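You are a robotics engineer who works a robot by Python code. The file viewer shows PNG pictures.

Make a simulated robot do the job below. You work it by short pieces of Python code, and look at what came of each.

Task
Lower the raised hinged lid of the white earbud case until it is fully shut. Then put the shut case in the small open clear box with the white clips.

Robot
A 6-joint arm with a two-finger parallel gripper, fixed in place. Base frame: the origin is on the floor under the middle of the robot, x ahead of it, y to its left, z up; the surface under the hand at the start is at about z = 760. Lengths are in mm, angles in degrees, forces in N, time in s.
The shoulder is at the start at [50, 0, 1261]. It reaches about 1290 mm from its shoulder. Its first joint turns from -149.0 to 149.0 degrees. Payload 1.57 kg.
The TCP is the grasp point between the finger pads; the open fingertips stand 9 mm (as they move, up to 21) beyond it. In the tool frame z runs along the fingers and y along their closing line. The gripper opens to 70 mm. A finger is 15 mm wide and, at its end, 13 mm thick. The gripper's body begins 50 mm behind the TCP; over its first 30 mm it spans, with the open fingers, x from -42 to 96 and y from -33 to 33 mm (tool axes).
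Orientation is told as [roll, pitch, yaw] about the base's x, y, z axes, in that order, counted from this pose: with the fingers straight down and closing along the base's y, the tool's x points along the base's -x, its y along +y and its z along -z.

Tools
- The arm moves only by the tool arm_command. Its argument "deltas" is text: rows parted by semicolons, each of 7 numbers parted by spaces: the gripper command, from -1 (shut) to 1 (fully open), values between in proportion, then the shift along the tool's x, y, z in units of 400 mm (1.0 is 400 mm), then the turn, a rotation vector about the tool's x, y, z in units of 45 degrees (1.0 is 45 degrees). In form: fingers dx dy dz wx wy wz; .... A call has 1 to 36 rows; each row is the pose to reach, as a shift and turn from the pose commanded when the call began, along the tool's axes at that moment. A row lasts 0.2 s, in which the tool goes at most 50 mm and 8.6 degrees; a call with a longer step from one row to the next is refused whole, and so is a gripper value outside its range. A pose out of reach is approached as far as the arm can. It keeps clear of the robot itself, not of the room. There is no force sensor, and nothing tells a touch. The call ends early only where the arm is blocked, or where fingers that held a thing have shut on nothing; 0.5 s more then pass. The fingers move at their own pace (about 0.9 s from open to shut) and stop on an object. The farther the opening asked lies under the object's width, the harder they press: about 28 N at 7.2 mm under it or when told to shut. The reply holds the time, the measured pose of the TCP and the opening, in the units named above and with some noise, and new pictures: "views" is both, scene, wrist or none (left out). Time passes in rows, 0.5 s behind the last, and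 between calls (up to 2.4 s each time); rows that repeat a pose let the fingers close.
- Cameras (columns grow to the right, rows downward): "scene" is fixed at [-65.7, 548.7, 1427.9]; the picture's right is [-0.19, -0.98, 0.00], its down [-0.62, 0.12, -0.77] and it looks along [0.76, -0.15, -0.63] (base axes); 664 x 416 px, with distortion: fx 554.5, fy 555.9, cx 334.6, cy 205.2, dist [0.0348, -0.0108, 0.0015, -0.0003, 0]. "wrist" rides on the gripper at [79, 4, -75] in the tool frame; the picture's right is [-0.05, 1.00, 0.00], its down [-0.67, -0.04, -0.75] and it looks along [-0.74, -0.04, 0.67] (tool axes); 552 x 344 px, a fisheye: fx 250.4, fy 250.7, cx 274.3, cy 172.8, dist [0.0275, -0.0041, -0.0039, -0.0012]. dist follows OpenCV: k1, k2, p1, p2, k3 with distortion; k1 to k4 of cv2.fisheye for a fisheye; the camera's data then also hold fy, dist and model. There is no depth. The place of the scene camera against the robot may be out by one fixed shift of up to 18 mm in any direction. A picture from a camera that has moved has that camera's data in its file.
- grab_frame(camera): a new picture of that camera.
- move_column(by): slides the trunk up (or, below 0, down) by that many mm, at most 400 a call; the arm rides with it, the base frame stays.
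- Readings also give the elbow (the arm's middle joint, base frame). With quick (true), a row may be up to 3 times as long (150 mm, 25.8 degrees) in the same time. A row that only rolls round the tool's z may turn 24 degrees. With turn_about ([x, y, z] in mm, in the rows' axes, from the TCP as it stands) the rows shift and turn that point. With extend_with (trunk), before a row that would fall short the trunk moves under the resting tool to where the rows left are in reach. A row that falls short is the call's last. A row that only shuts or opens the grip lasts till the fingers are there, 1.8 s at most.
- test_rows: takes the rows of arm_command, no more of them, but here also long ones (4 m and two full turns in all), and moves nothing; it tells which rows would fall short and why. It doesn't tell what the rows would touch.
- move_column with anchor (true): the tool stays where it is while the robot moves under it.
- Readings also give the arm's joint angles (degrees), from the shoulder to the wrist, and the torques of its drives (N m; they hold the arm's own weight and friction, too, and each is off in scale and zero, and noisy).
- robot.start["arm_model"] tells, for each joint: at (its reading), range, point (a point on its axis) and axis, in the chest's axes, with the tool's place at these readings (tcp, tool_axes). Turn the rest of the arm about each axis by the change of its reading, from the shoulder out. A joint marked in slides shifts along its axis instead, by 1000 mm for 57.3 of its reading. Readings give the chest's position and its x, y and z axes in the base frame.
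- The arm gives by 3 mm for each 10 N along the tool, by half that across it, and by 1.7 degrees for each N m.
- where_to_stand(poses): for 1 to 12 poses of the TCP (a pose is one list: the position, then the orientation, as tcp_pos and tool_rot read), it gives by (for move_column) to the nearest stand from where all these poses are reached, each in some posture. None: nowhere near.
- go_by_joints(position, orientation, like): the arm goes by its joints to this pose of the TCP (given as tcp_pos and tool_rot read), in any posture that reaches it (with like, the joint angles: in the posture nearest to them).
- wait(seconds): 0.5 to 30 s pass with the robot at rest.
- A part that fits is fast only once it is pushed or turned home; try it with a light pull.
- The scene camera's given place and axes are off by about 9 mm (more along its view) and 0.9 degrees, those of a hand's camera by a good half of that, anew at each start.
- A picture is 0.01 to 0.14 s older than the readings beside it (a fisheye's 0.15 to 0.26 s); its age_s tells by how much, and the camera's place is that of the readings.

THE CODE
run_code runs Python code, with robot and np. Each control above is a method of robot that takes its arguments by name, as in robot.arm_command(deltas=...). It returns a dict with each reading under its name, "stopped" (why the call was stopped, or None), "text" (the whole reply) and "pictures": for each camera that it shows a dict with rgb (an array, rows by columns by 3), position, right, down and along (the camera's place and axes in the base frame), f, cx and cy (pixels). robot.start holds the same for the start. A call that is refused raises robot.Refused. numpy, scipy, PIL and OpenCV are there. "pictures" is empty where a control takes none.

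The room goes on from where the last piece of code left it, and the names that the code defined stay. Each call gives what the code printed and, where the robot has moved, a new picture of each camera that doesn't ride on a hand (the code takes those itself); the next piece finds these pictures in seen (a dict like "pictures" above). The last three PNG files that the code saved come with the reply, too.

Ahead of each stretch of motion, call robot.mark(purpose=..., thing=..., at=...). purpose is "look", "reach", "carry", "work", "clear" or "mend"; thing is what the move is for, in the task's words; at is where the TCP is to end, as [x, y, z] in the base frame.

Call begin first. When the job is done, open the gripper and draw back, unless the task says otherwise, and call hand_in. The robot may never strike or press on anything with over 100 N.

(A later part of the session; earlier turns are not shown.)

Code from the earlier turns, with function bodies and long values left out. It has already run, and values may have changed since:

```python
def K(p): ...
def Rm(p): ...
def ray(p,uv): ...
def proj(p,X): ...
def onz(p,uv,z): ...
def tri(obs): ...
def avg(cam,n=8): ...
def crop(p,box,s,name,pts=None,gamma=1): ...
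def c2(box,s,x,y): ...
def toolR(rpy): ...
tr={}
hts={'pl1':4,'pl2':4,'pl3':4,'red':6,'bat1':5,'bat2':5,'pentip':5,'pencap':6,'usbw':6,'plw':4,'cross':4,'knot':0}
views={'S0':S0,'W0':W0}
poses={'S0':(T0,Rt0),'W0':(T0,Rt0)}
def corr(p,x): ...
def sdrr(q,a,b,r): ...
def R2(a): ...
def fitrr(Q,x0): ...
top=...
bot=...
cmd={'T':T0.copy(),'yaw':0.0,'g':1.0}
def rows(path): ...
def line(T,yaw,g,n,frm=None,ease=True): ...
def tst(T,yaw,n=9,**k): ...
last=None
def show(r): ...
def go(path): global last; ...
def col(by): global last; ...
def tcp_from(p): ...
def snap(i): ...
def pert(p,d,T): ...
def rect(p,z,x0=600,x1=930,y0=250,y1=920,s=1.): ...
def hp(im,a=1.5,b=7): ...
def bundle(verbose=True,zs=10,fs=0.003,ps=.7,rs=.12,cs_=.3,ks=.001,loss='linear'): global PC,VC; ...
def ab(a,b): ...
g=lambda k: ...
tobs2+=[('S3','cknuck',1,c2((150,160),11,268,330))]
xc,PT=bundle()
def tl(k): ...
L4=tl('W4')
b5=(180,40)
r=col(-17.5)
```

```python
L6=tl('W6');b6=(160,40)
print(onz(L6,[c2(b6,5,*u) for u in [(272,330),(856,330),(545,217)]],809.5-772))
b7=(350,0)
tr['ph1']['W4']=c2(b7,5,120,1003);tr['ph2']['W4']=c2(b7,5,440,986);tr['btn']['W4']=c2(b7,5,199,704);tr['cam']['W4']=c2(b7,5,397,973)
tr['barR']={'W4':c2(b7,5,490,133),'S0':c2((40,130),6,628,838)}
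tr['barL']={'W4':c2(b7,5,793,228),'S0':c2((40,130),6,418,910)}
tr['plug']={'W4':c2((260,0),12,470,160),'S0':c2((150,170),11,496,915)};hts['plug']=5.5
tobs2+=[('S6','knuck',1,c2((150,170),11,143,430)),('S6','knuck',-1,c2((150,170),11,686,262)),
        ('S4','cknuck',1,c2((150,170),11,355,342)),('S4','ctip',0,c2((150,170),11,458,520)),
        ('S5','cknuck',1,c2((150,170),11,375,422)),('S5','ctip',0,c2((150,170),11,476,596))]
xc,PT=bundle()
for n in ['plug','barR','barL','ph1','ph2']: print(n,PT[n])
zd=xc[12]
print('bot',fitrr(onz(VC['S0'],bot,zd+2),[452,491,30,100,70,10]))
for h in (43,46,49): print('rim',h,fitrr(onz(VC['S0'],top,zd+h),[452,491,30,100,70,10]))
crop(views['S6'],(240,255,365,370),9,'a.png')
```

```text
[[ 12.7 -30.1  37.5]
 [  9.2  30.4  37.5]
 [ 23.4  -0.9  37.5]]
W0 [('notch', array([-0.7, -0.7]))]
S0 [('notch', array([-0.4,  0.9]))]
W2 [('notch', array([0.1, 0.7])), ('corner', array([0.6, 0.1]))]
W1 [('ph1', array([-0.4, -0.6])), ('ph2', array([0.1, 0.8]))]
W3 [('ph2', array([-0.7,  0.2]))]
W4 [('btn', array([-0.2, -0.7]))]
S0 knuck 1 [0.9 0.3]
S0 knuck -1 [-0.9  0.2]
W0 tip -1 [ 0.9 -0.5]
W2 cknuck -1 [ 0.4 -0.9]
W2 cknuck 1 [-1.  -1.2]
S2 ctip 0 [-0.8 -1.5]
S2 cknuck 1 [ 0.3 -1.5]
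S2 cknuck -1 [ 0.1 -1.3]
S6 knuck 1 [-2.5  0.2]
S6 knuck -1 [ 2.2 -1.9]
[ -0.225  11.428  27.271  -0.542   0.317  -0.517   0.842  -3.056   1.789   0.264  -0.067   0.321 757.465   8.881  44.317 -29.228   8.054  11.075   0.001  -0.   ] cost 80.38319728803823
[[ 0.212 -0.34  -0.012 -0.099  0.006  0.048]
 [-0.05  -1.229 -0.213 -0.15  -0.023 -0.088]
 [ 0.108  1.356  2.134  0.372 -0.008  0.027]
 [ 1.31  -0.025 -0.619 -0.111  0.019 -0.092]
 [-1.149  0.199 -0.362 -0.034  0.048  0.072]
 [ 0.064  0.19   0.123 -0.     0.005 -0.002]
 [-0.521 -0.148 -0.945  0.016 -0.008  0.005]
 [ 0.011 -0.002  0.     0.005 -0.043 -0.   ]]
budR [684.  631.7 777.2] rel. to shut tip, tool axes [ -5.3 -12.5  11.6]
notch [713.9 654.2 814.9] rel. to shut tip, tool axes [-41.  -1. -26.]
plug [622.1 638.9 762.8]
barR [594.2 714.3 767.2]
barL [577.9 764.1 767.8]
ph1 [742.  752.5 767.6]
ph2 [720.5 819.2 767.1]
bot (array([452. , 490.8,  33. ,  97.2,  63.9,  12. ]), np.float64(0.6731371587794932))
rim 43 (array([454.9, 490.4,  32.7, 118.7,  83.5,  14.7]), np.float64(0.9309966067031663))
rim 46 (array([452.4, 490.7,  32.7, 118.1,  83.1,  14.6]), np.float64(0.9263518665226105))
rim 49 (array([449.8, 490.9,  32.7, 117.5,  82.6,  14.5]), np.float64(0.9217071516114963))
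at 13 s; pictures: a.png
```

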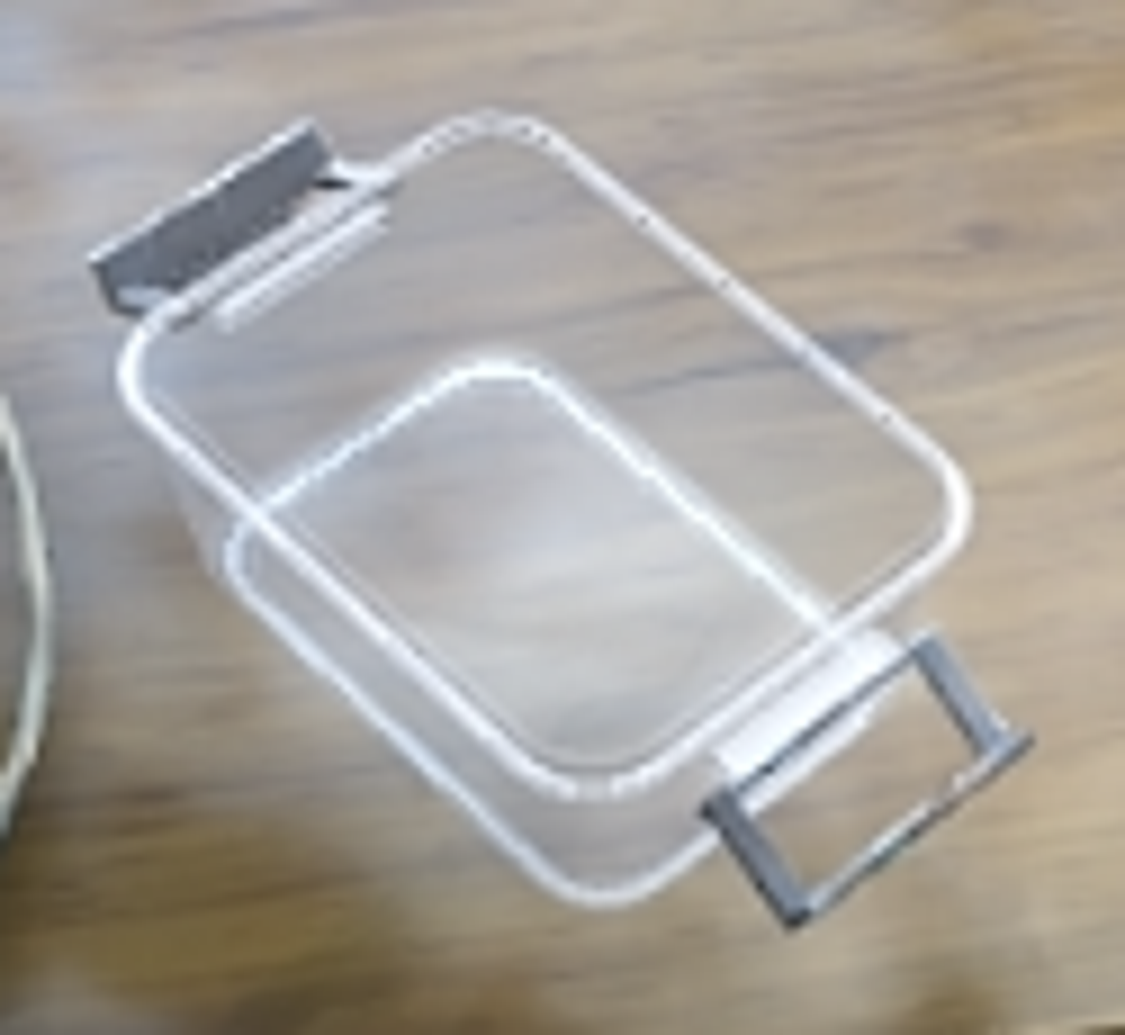

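```python
tobs2=[o for o in tobs2 if o[0]!='S6']
robot.mark(purpose='reach',thing='shut white earbud case',at=[675,642,776])
col(-33.2)
go([(55/35-1,cmd['T'],cmd['yaw'])])
snap(7)
crop(views['W7'],(0,0,552,344),2,'a.png',gamma=.8)
crop(views['S7'],(150,170,230,265),11,'b.png',gamma=.7)
```

```text
{'t': 13.8, 'tcp_pos': [677.1, 640.7, 776.0], 'tool_rot': [-0.3, 0.0, 19.3], 'opening': 70.1, 'joint torques': [-0.13, -0.01, 0.06, -0.15, 0.01, 0.0, 0.0], 'chest position': [0.4, 0.4, 963.0], 'stopped': None}
{'t': 14.9, 'tcp_pos': [677.1, 640.7, 776.2], 'tool_rot': [-0.2, 0.0, 19.3], 'opening': 60.3, 'joint torques': [-0.04, -0.01, -0.42, -0.12, 0.04, -0.07, 0.0], 'chest position': [0.3, 0.2, 963.0], 'stopped': None}
tcp [676.1 642.4 776.7] [-0.1 -0.1 19.2]
at 15 s; pictures: scene, a.png, b.png
```

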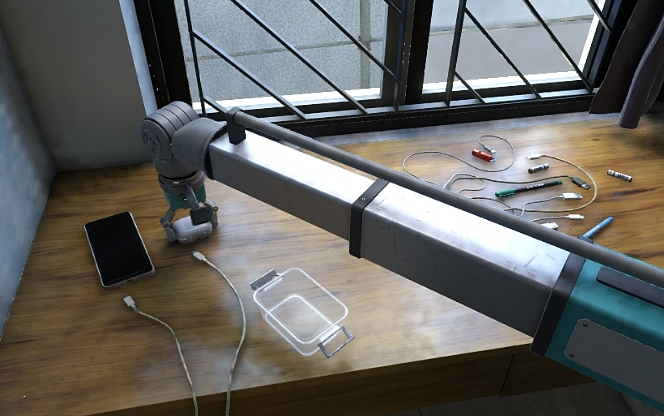

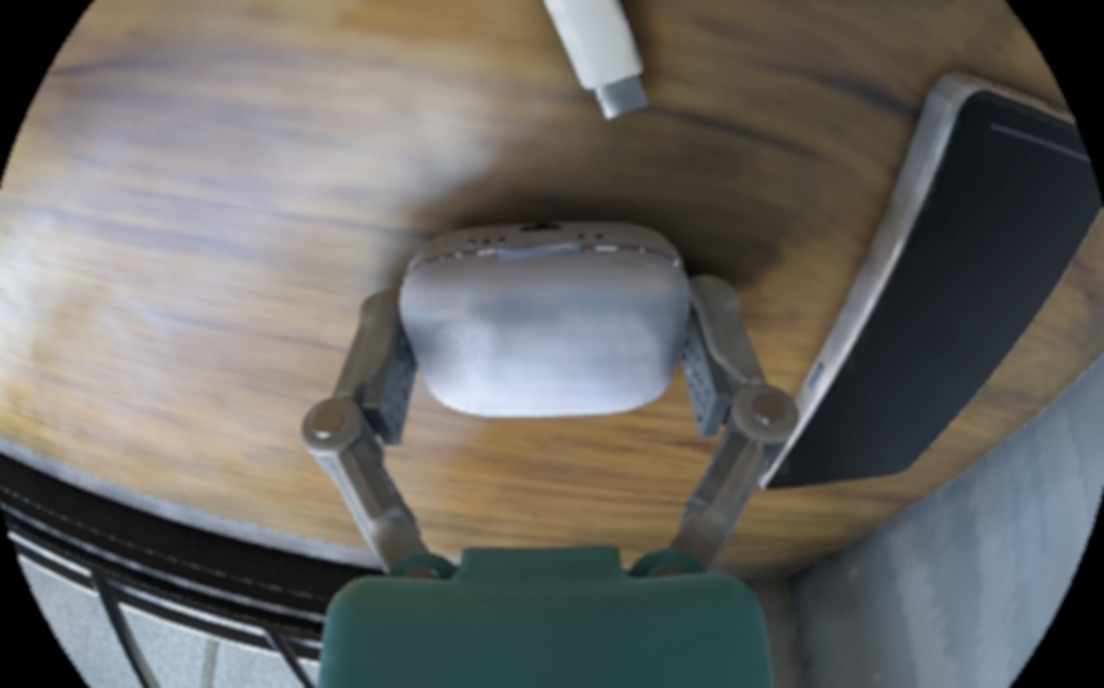

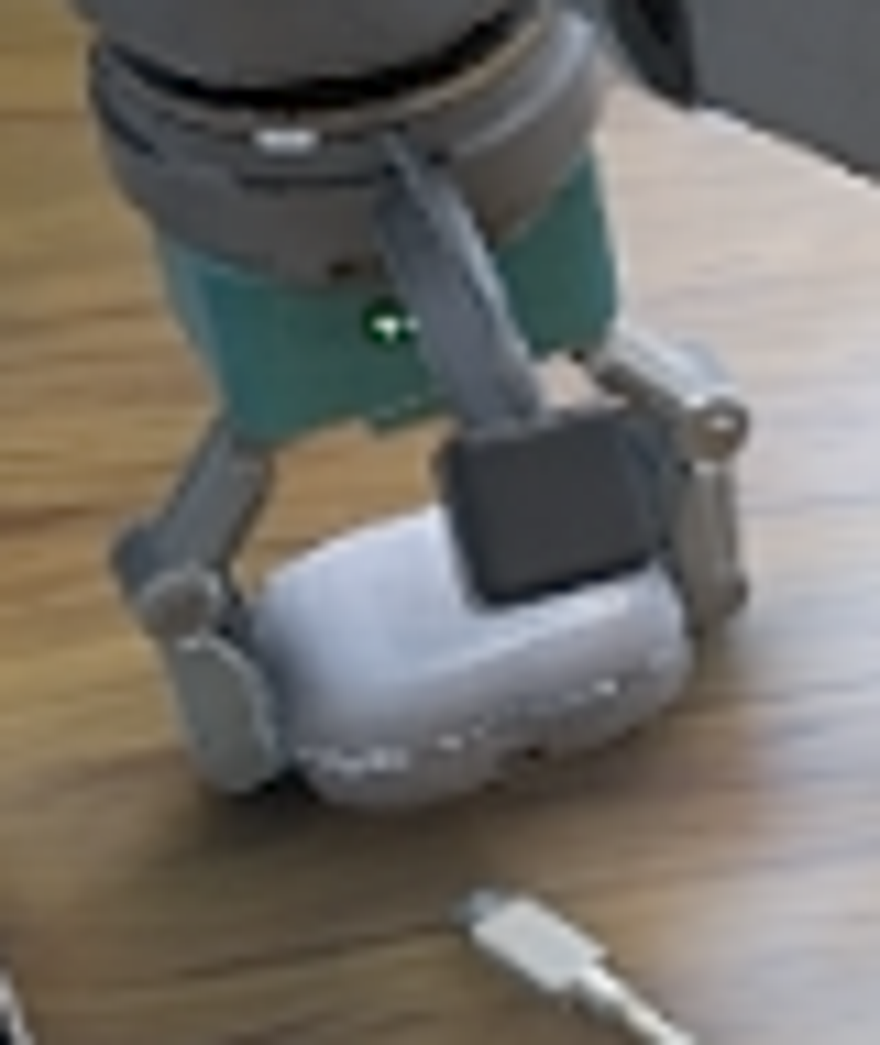

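```python
robot.mark(purpose='carry',thing='shut white earbud case to the small clear box',at=[452,491,779])
col(80)
path=line([451.5,490.8,cmd['T'][2]],-57.1,cmd['g'],12)
t=robot.test_rows(deltas=rows(path))['text'];print(t)
if t.startswith('every') and last['opening']>58:
    go(path)
snap(8)
crop(views['W8'],(0,0,552,344),2,'a.png',gamma=.8)
crop(views['S8'],(230,215,370,370),7,'b.png')
crop(views['W8'],(110,0,440,200),4,'c.png')
```

```text
{'t': 16.3, 'tcp_pos': [676.5, 641.2, 856.0], 'tool_rot': [-0.2, 0.0, 19.3], 'opening': 60.3, 'joint torques': [-0.03, 0.05, -0.7, -0.48, -0.05, -0.04, 0.01], 'chest position': [0.3, 0.8, 1042.5], 'stopped': None}
every row is in reach
{'t': 19.2, 'tcp_pos': [450.1, 490.1, 855.8], 'tool_rot': [0.0, -0.1, -56.8], 'opening': 60.3, 'joint torques': [0.51, 0.06, -0.15, 0.14, 0.1, -0.08, -0.05], 'chest position': [0.1, 0.6, 1042.4], 'stopped': None}
tcp [449.3 489.4 856.4] [ -0.   -0.  -56.7]
at 19 s; pictures: scene, a.png, b.png, c.png
```

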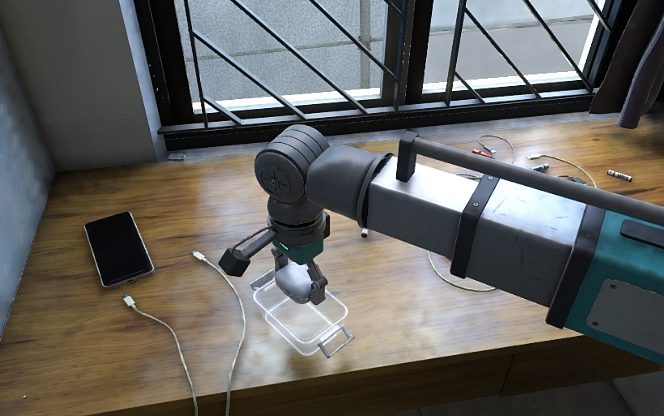

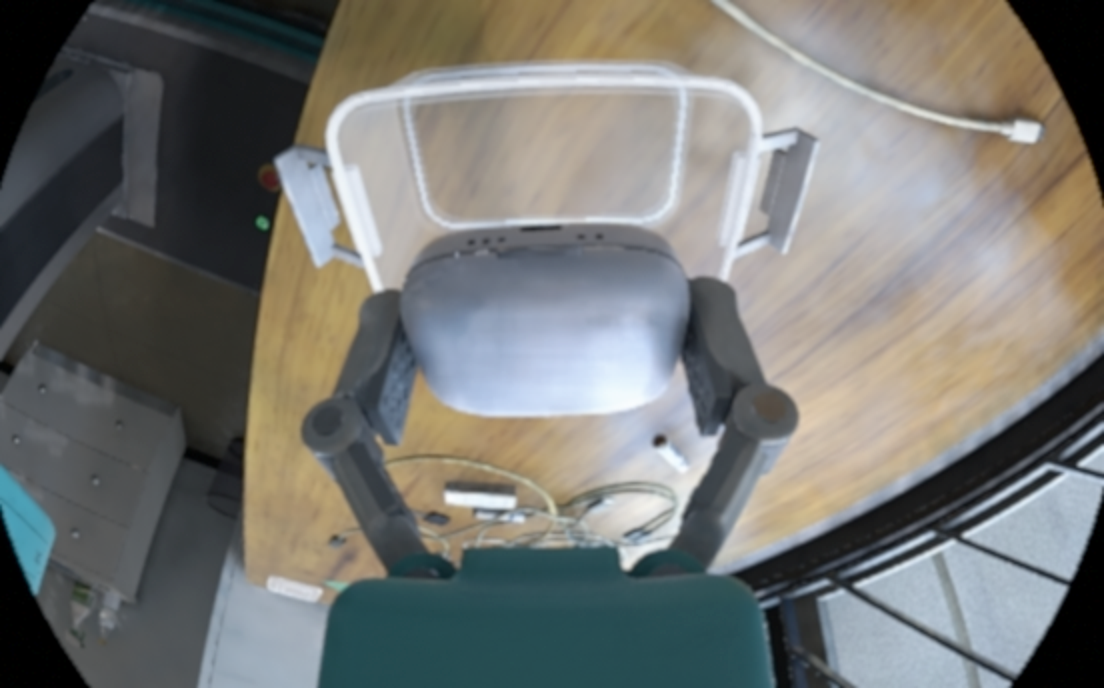

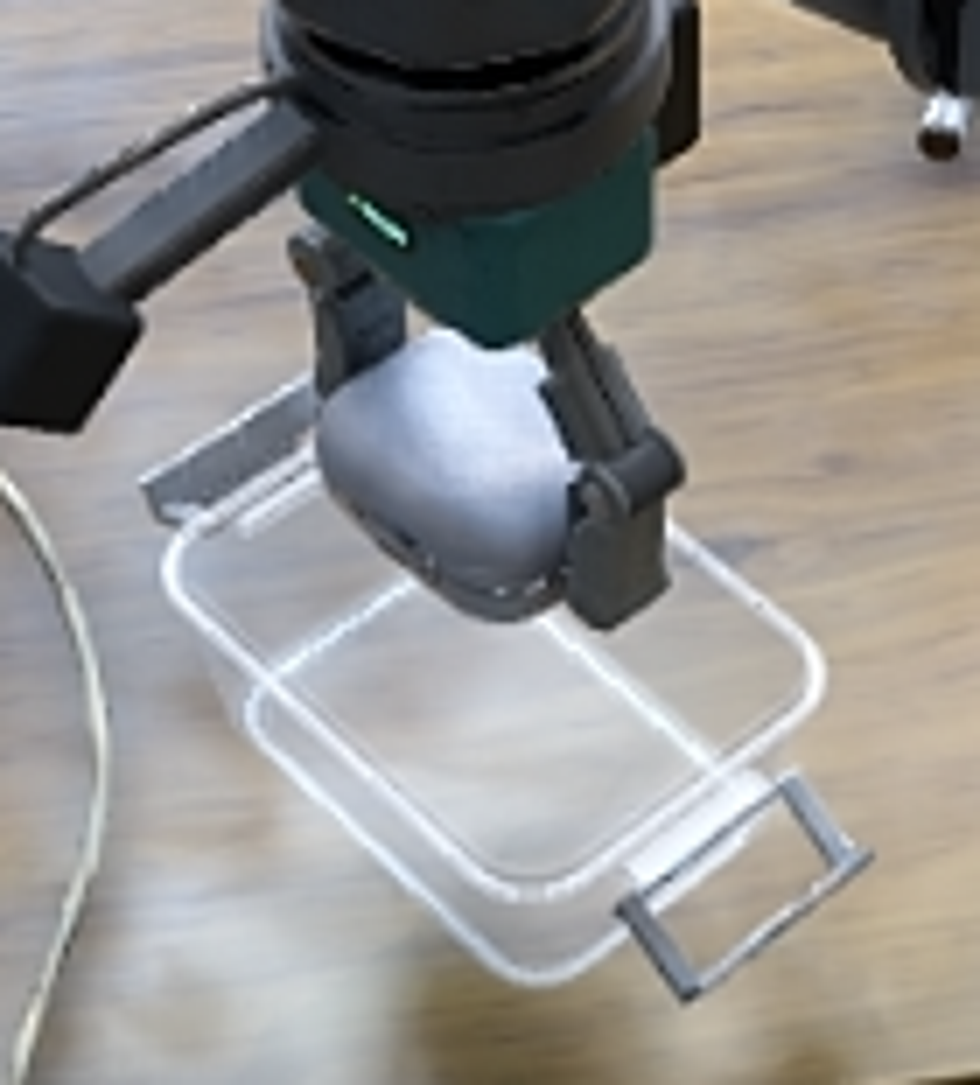

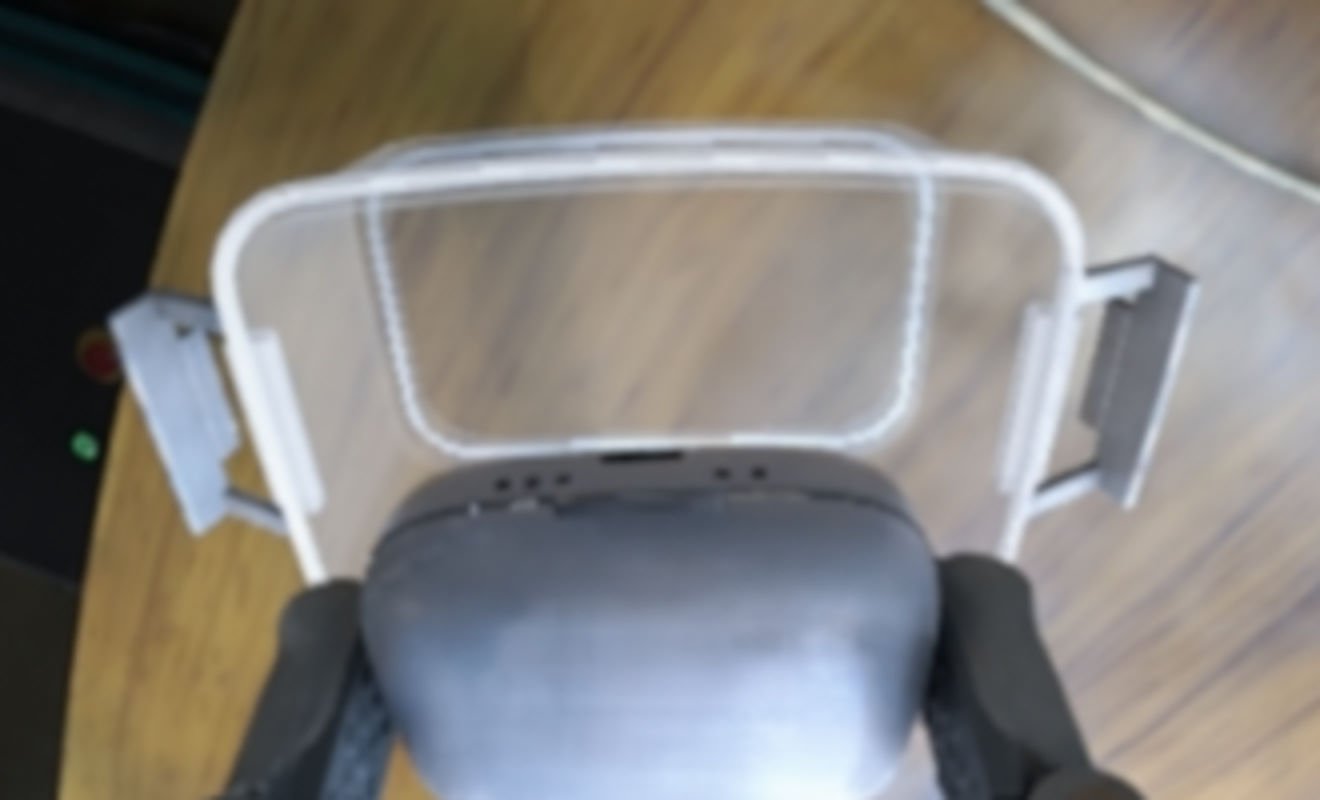

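```python
L8=tl('W8');b8=(110,0)
bw8=[c2(b8,4,*u) for u in [(373,215),(385,300),(403,390),(425,435),(470,449),(600,443),(750,439),(850,438),(895,415),(912,350),(922,260),(926,200),(880,140),(780,134),(640,136),(480,146),(400,158)]]
tw8=[c2(b8,4,*u) for u in [(315,570),(285,500),(240,360),(222,270),(240,222),(300,194),(450,178),(640,164),(850,160),(980,166),(1045,190),(1075,250),(1063,340),(1030,490),(1010,550)]]
for z in (758,760,762): print('bot',z,fitrr(onz(L8,bw8,856-z),[0,0,0,64,97,12]))
for z in (801,803.5,806):
    Q=onz(L8,tw8,856-z);print(z,Q[:4,1],Q[-4:,1],Q[5:10,0])
print('clips',tri([(corr(views['W8'],xc),c2(b8,4,1196,281)),(VC['S0'],c2((240,255),9,90,262))]))
print(tri([(corr(views['W8'],xc),c2(b8,4,110,322)),(VC['S0'],c2((240,255),9,795,928))]))
print('case seam',onz(L8,[c2(b8,4,*u) for u in [(640,497),(362,600),(940,590)]],4))
```

```text
bot 758 (array([-1.2, -0.7,  1.6, 62.7, 98.3, 11. ]), np.float64(0.6169020346734833))
bot 760 (array([-0.2, -0.7,  1.6, 62. , 97.1, 10.9]), np.float64(0.6096370504502158))
bot 762 (array([ 0.7, -0.6,  1.6, 61.3, 96. , 10.8]), np.float64(0.6023730266423151))
801 [-60.2 -60.9 -60.4 -58.7] [59.5 60.2 59.9 58.7] [40.2 39.4 39.  38.8 38.4]
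803.5 [-58.9 -59.6 -59.1 -57.4] [58.4 59.1 58.8 57.7] [41.  40.2 39.8 39.6 39.3]
806 [-57.6 -58.4 -57.8 -56.2] [57.4 58.  57.7 56.6] [41.8 41.  40.6 40.4 40.1]
clips (array([495.1, 554.6, 810.8]), [array([ 0.9, -2.9]), array([ 1. , -0.7])])
(array([365.6, 465.5, 794.9]), [array([-0.3, -3.4]), array([ 1.2, -1.3])])
case seam [[ 23.4   0.1   4. ]
 [ 12.4 -30.1   4. ]
 [ 10.2  30.4   4. ]]
at 19 s; pictures: none, as the robot has not moved
```

```python
robot.mark(purpose='carry',thing='shut white earbud case into the small clear box',at=[450,490,778])
r=col(-78.3);print(r['text'])
snap(9)
crop(views['W9'],(0,0,552,344),2,'a.png',gamma=.8)
crop(views['S9'],(230,235,370,370),7,'b.png')
```

```text
{'t': 20.5, 'tcp_pos': [451.5, 488.9, 777.2], 'tool_rot': [0.0, -0.1, -56.5], 'opening': 60.3, 'joint torques': [-0.39, 0.0, 0.04, 0.07, -0.05, 0.11, 0.04], 'chest position': [0.1, 1.4, 964.4], 'stopped': None}
t: 20.5
tcp_pos: [451.5, 488.9, 777.2]
tool_rot: [0.0, -0.1, -56.5]
opening: 60.3
joint angles: [-50.7, 0.0, 4.2, 4.5, 0.0, -90.0, 107.3]
joint torques: [-0.39, 0.0, 0.04, 0.07, -0.05, 0.11, 0.04]
elbow: [389.1, 410.9, 964.7]
trunk travel left (down, up): [-459.0, 511.0]
chest position: [0.1, 1.4, 964.4]
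chest axes: [[1.0, 0.0, 0.0001], [0.0, 1.0, 0.0], [-0.0001, 0.0, 1.0]]
tcp [449.9 488.4 779.4] [  0.    0.  -56.7]
at 21 s; pictures: scene, a.png, b.png
```

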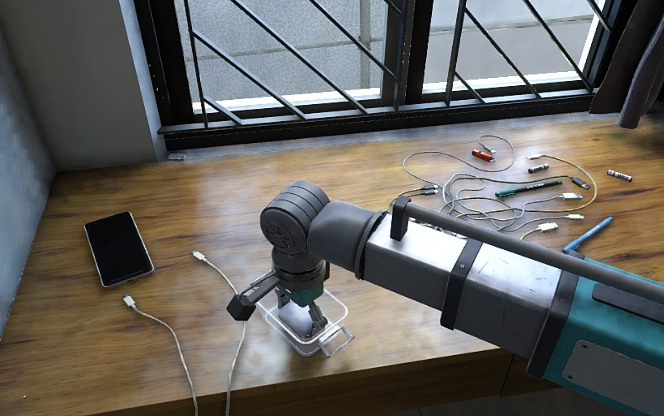

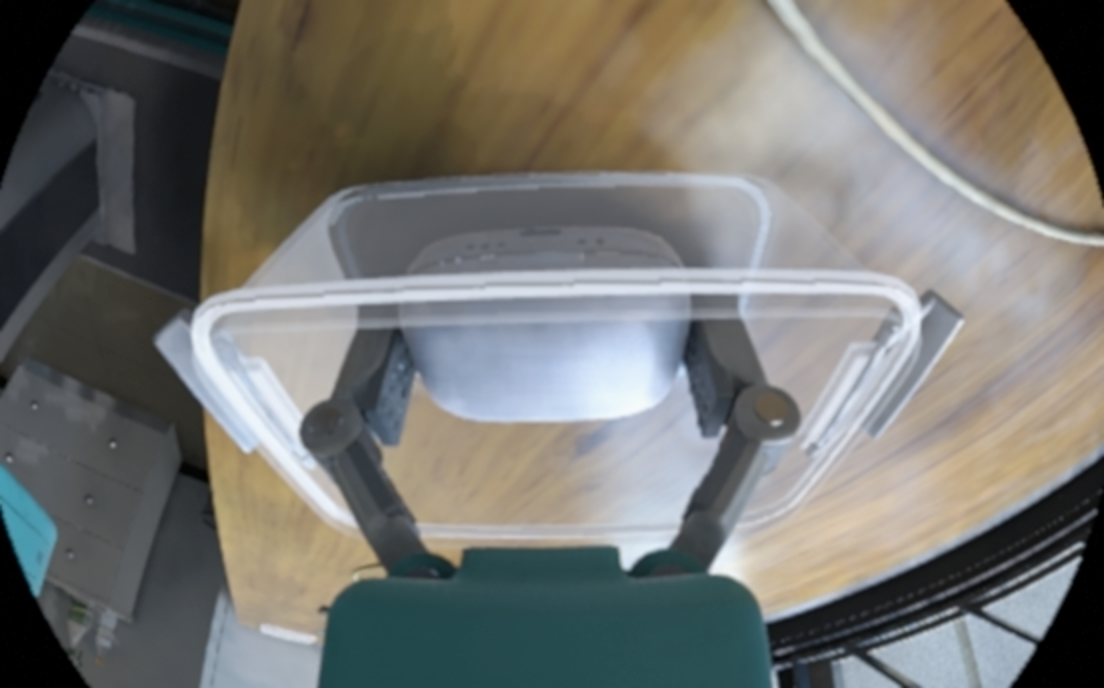

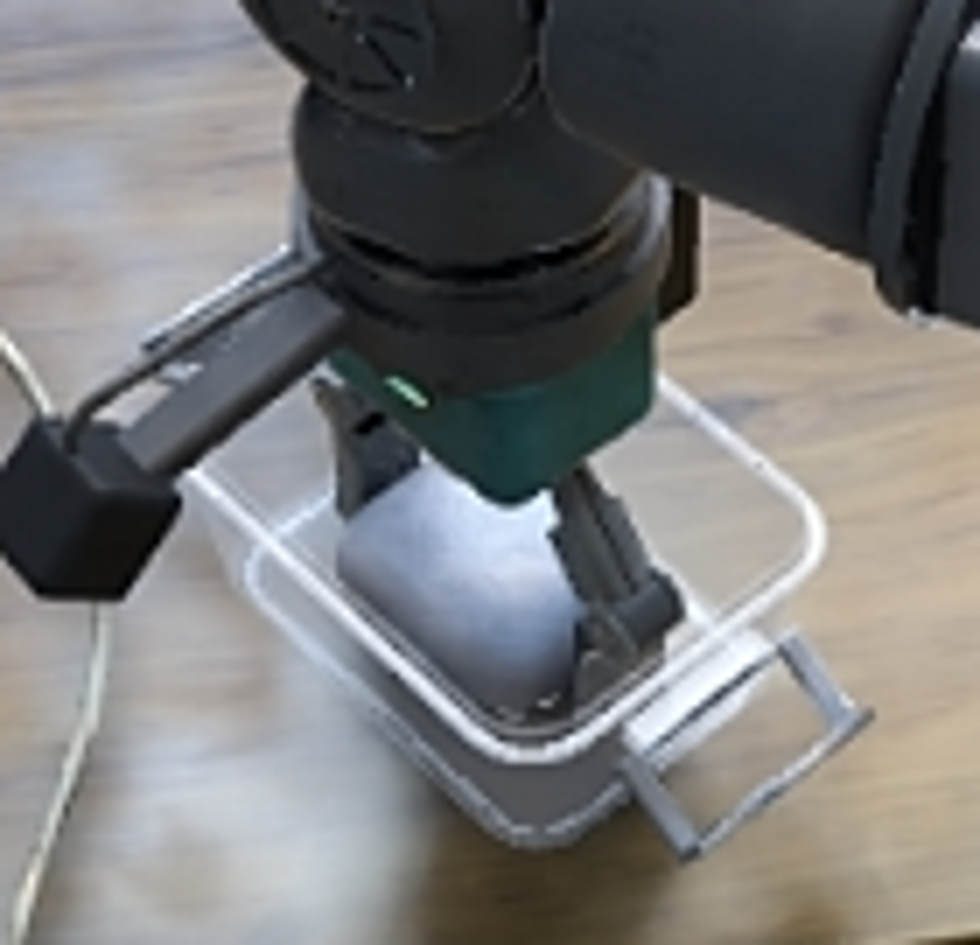

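```python
L9=tl('W9')
print('floor edge',onz(L9,[c2((0,0),2,*u) for u in [(338,235),(352,275),(764,222),(748,300)]],17))
robot.mark(purpose='clear',thing='shut white earbud case in the clear box',at=[450,490,898])
r=go([(68/35-1,cmd['T'],cmd['yaw'])])
if r['opening']>65:
    col(120)
snap(10)
crop(views['W10'],(0,0,552,344),2,'a.png',gamma=.8)
crop(views['S10'],(240,255,365,370),9,'b.png')
crop(views['W10'],(170,0,380,130),6,'c.png')
```

```text
floor edge [[ 21.7 -45.8  17. ]
 [  9.9 -46.3  17. ]
 [ 19.7  49.1  17. ]
 [ -3.9  50.4  17. ]]
{'t': 21.1, 'tcp_pos': [451.5, 489.0, 777.2], 'tool_rot': [-0.1, -0.1, -57.0], 'opening': 67.7, 'joint torques': [0.13, -0.01, 0.18, 0.28, 0.05, -0.02, -0.03], 'chest position': [0.2, 1.5, 964.5], 'stopped': None}
{'t': 22.8, 'tcp_pos': [450.1, 488.6, 899.2], 'tool_rot': [-0.1, -0.1, -57.0], 'opening': 67.7, 'joint torques': [-0.1, 0.0, 0.34, 0.5, 0.02, 0.03, 0.0], 'chest position': [0.1, -0.4, 1085.0], 'stopped': None}
tcp [451.  489.1 898.9] [  0.1  -0.1 -57. ]
at 23 s; pictures: scene, a.png, b.png, c.png
```

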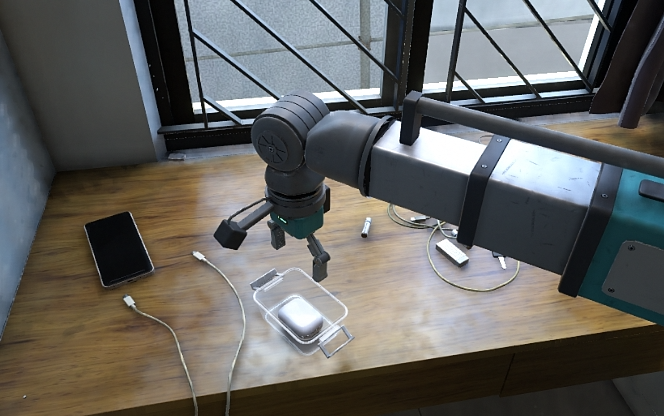

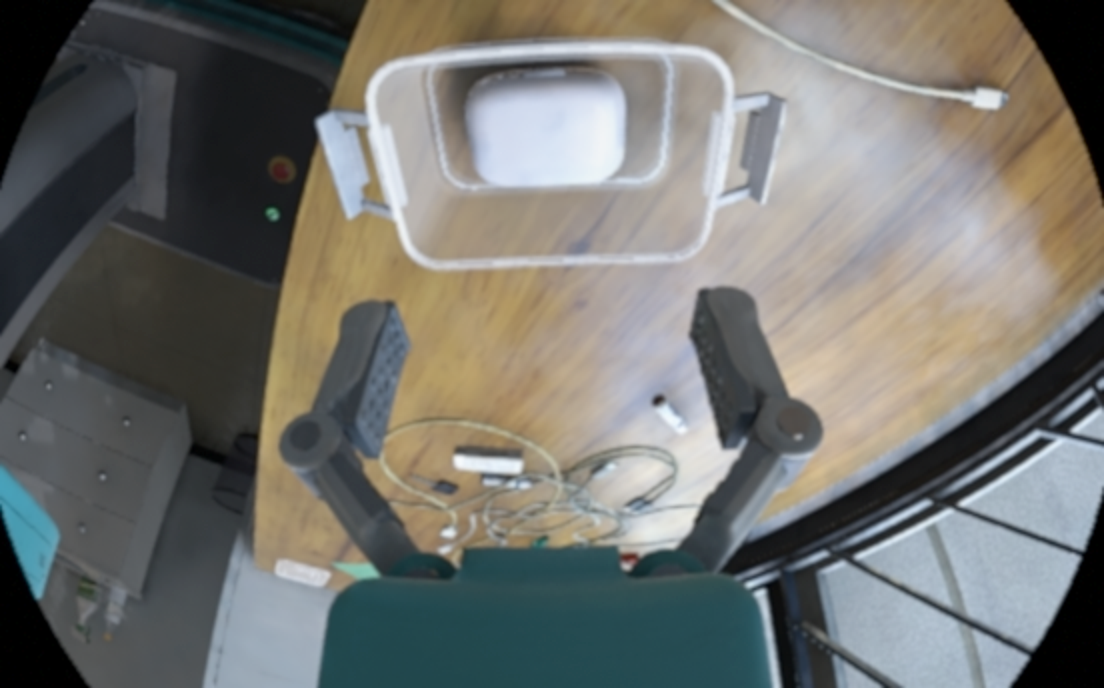

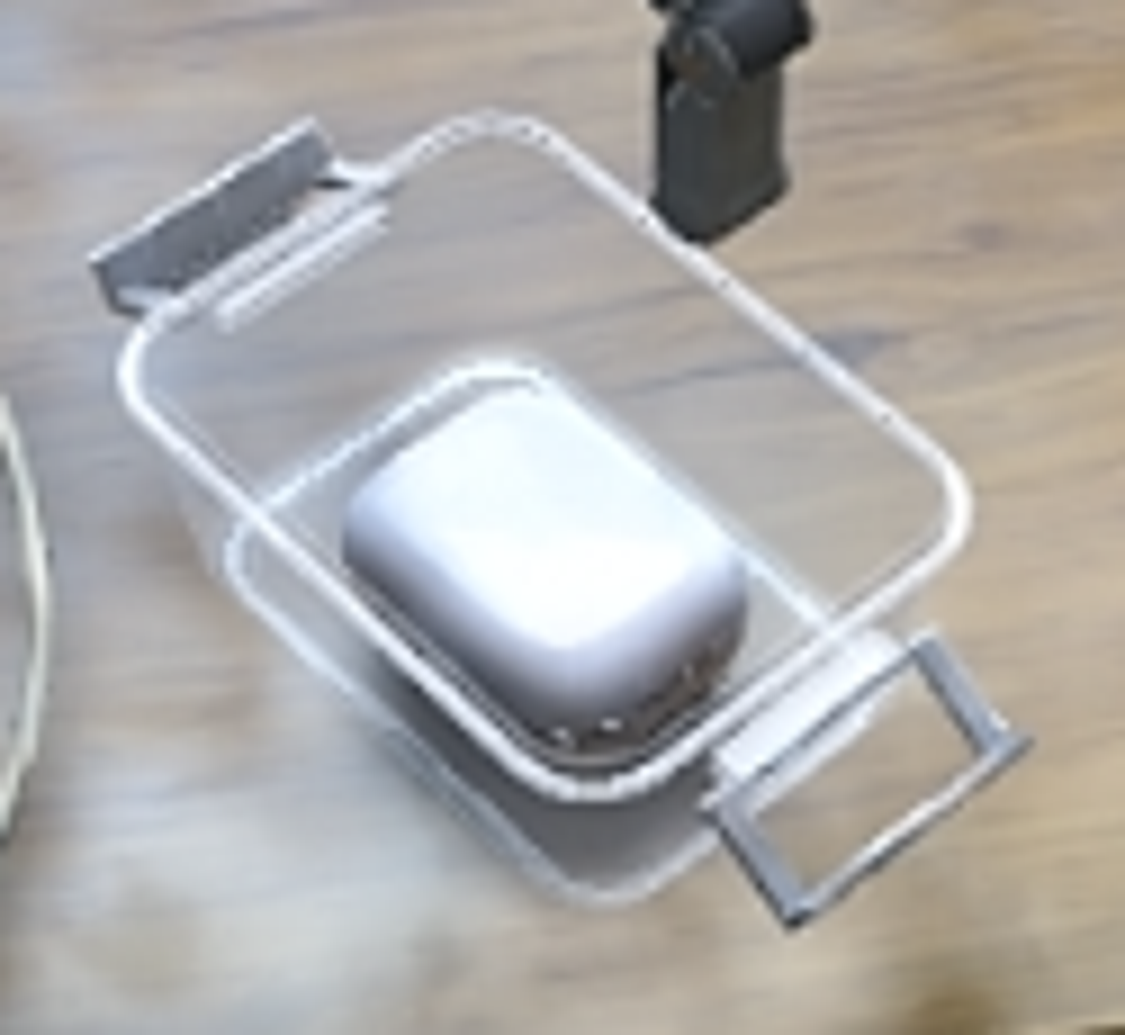

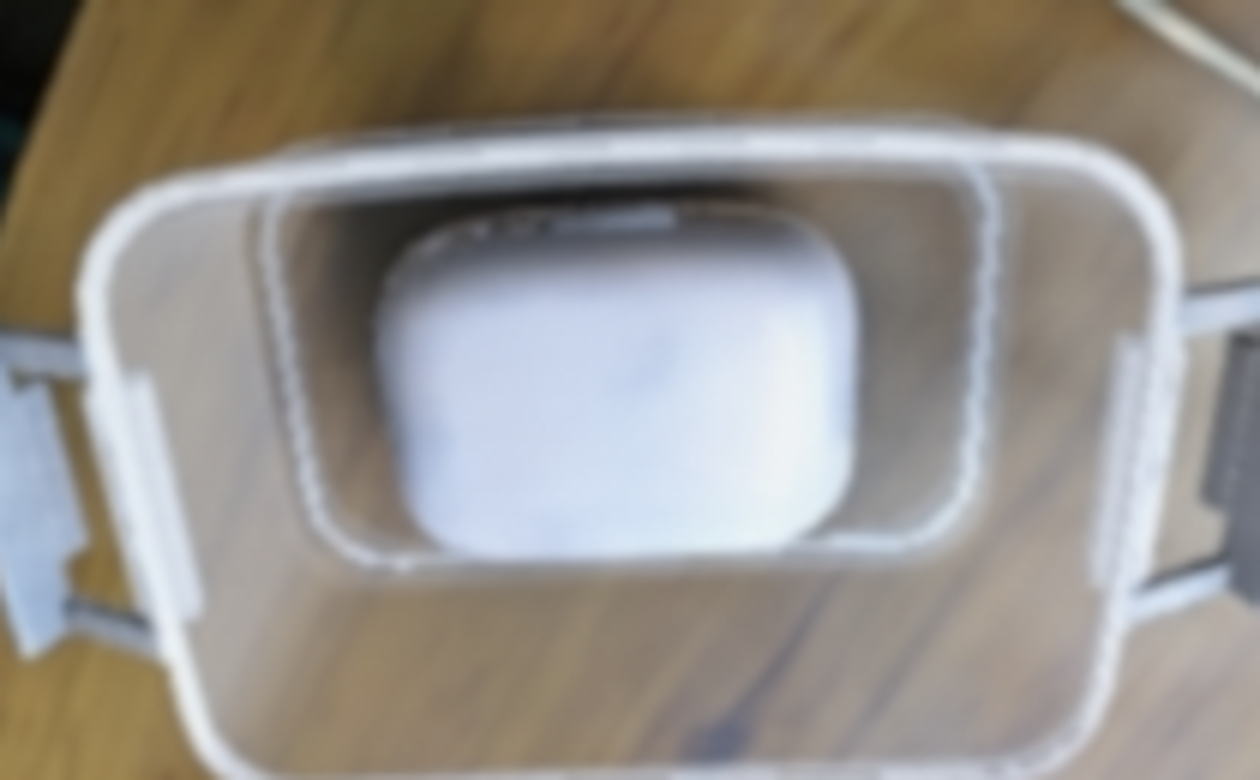

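Request:
hand_in()

```text
Handed in.
```

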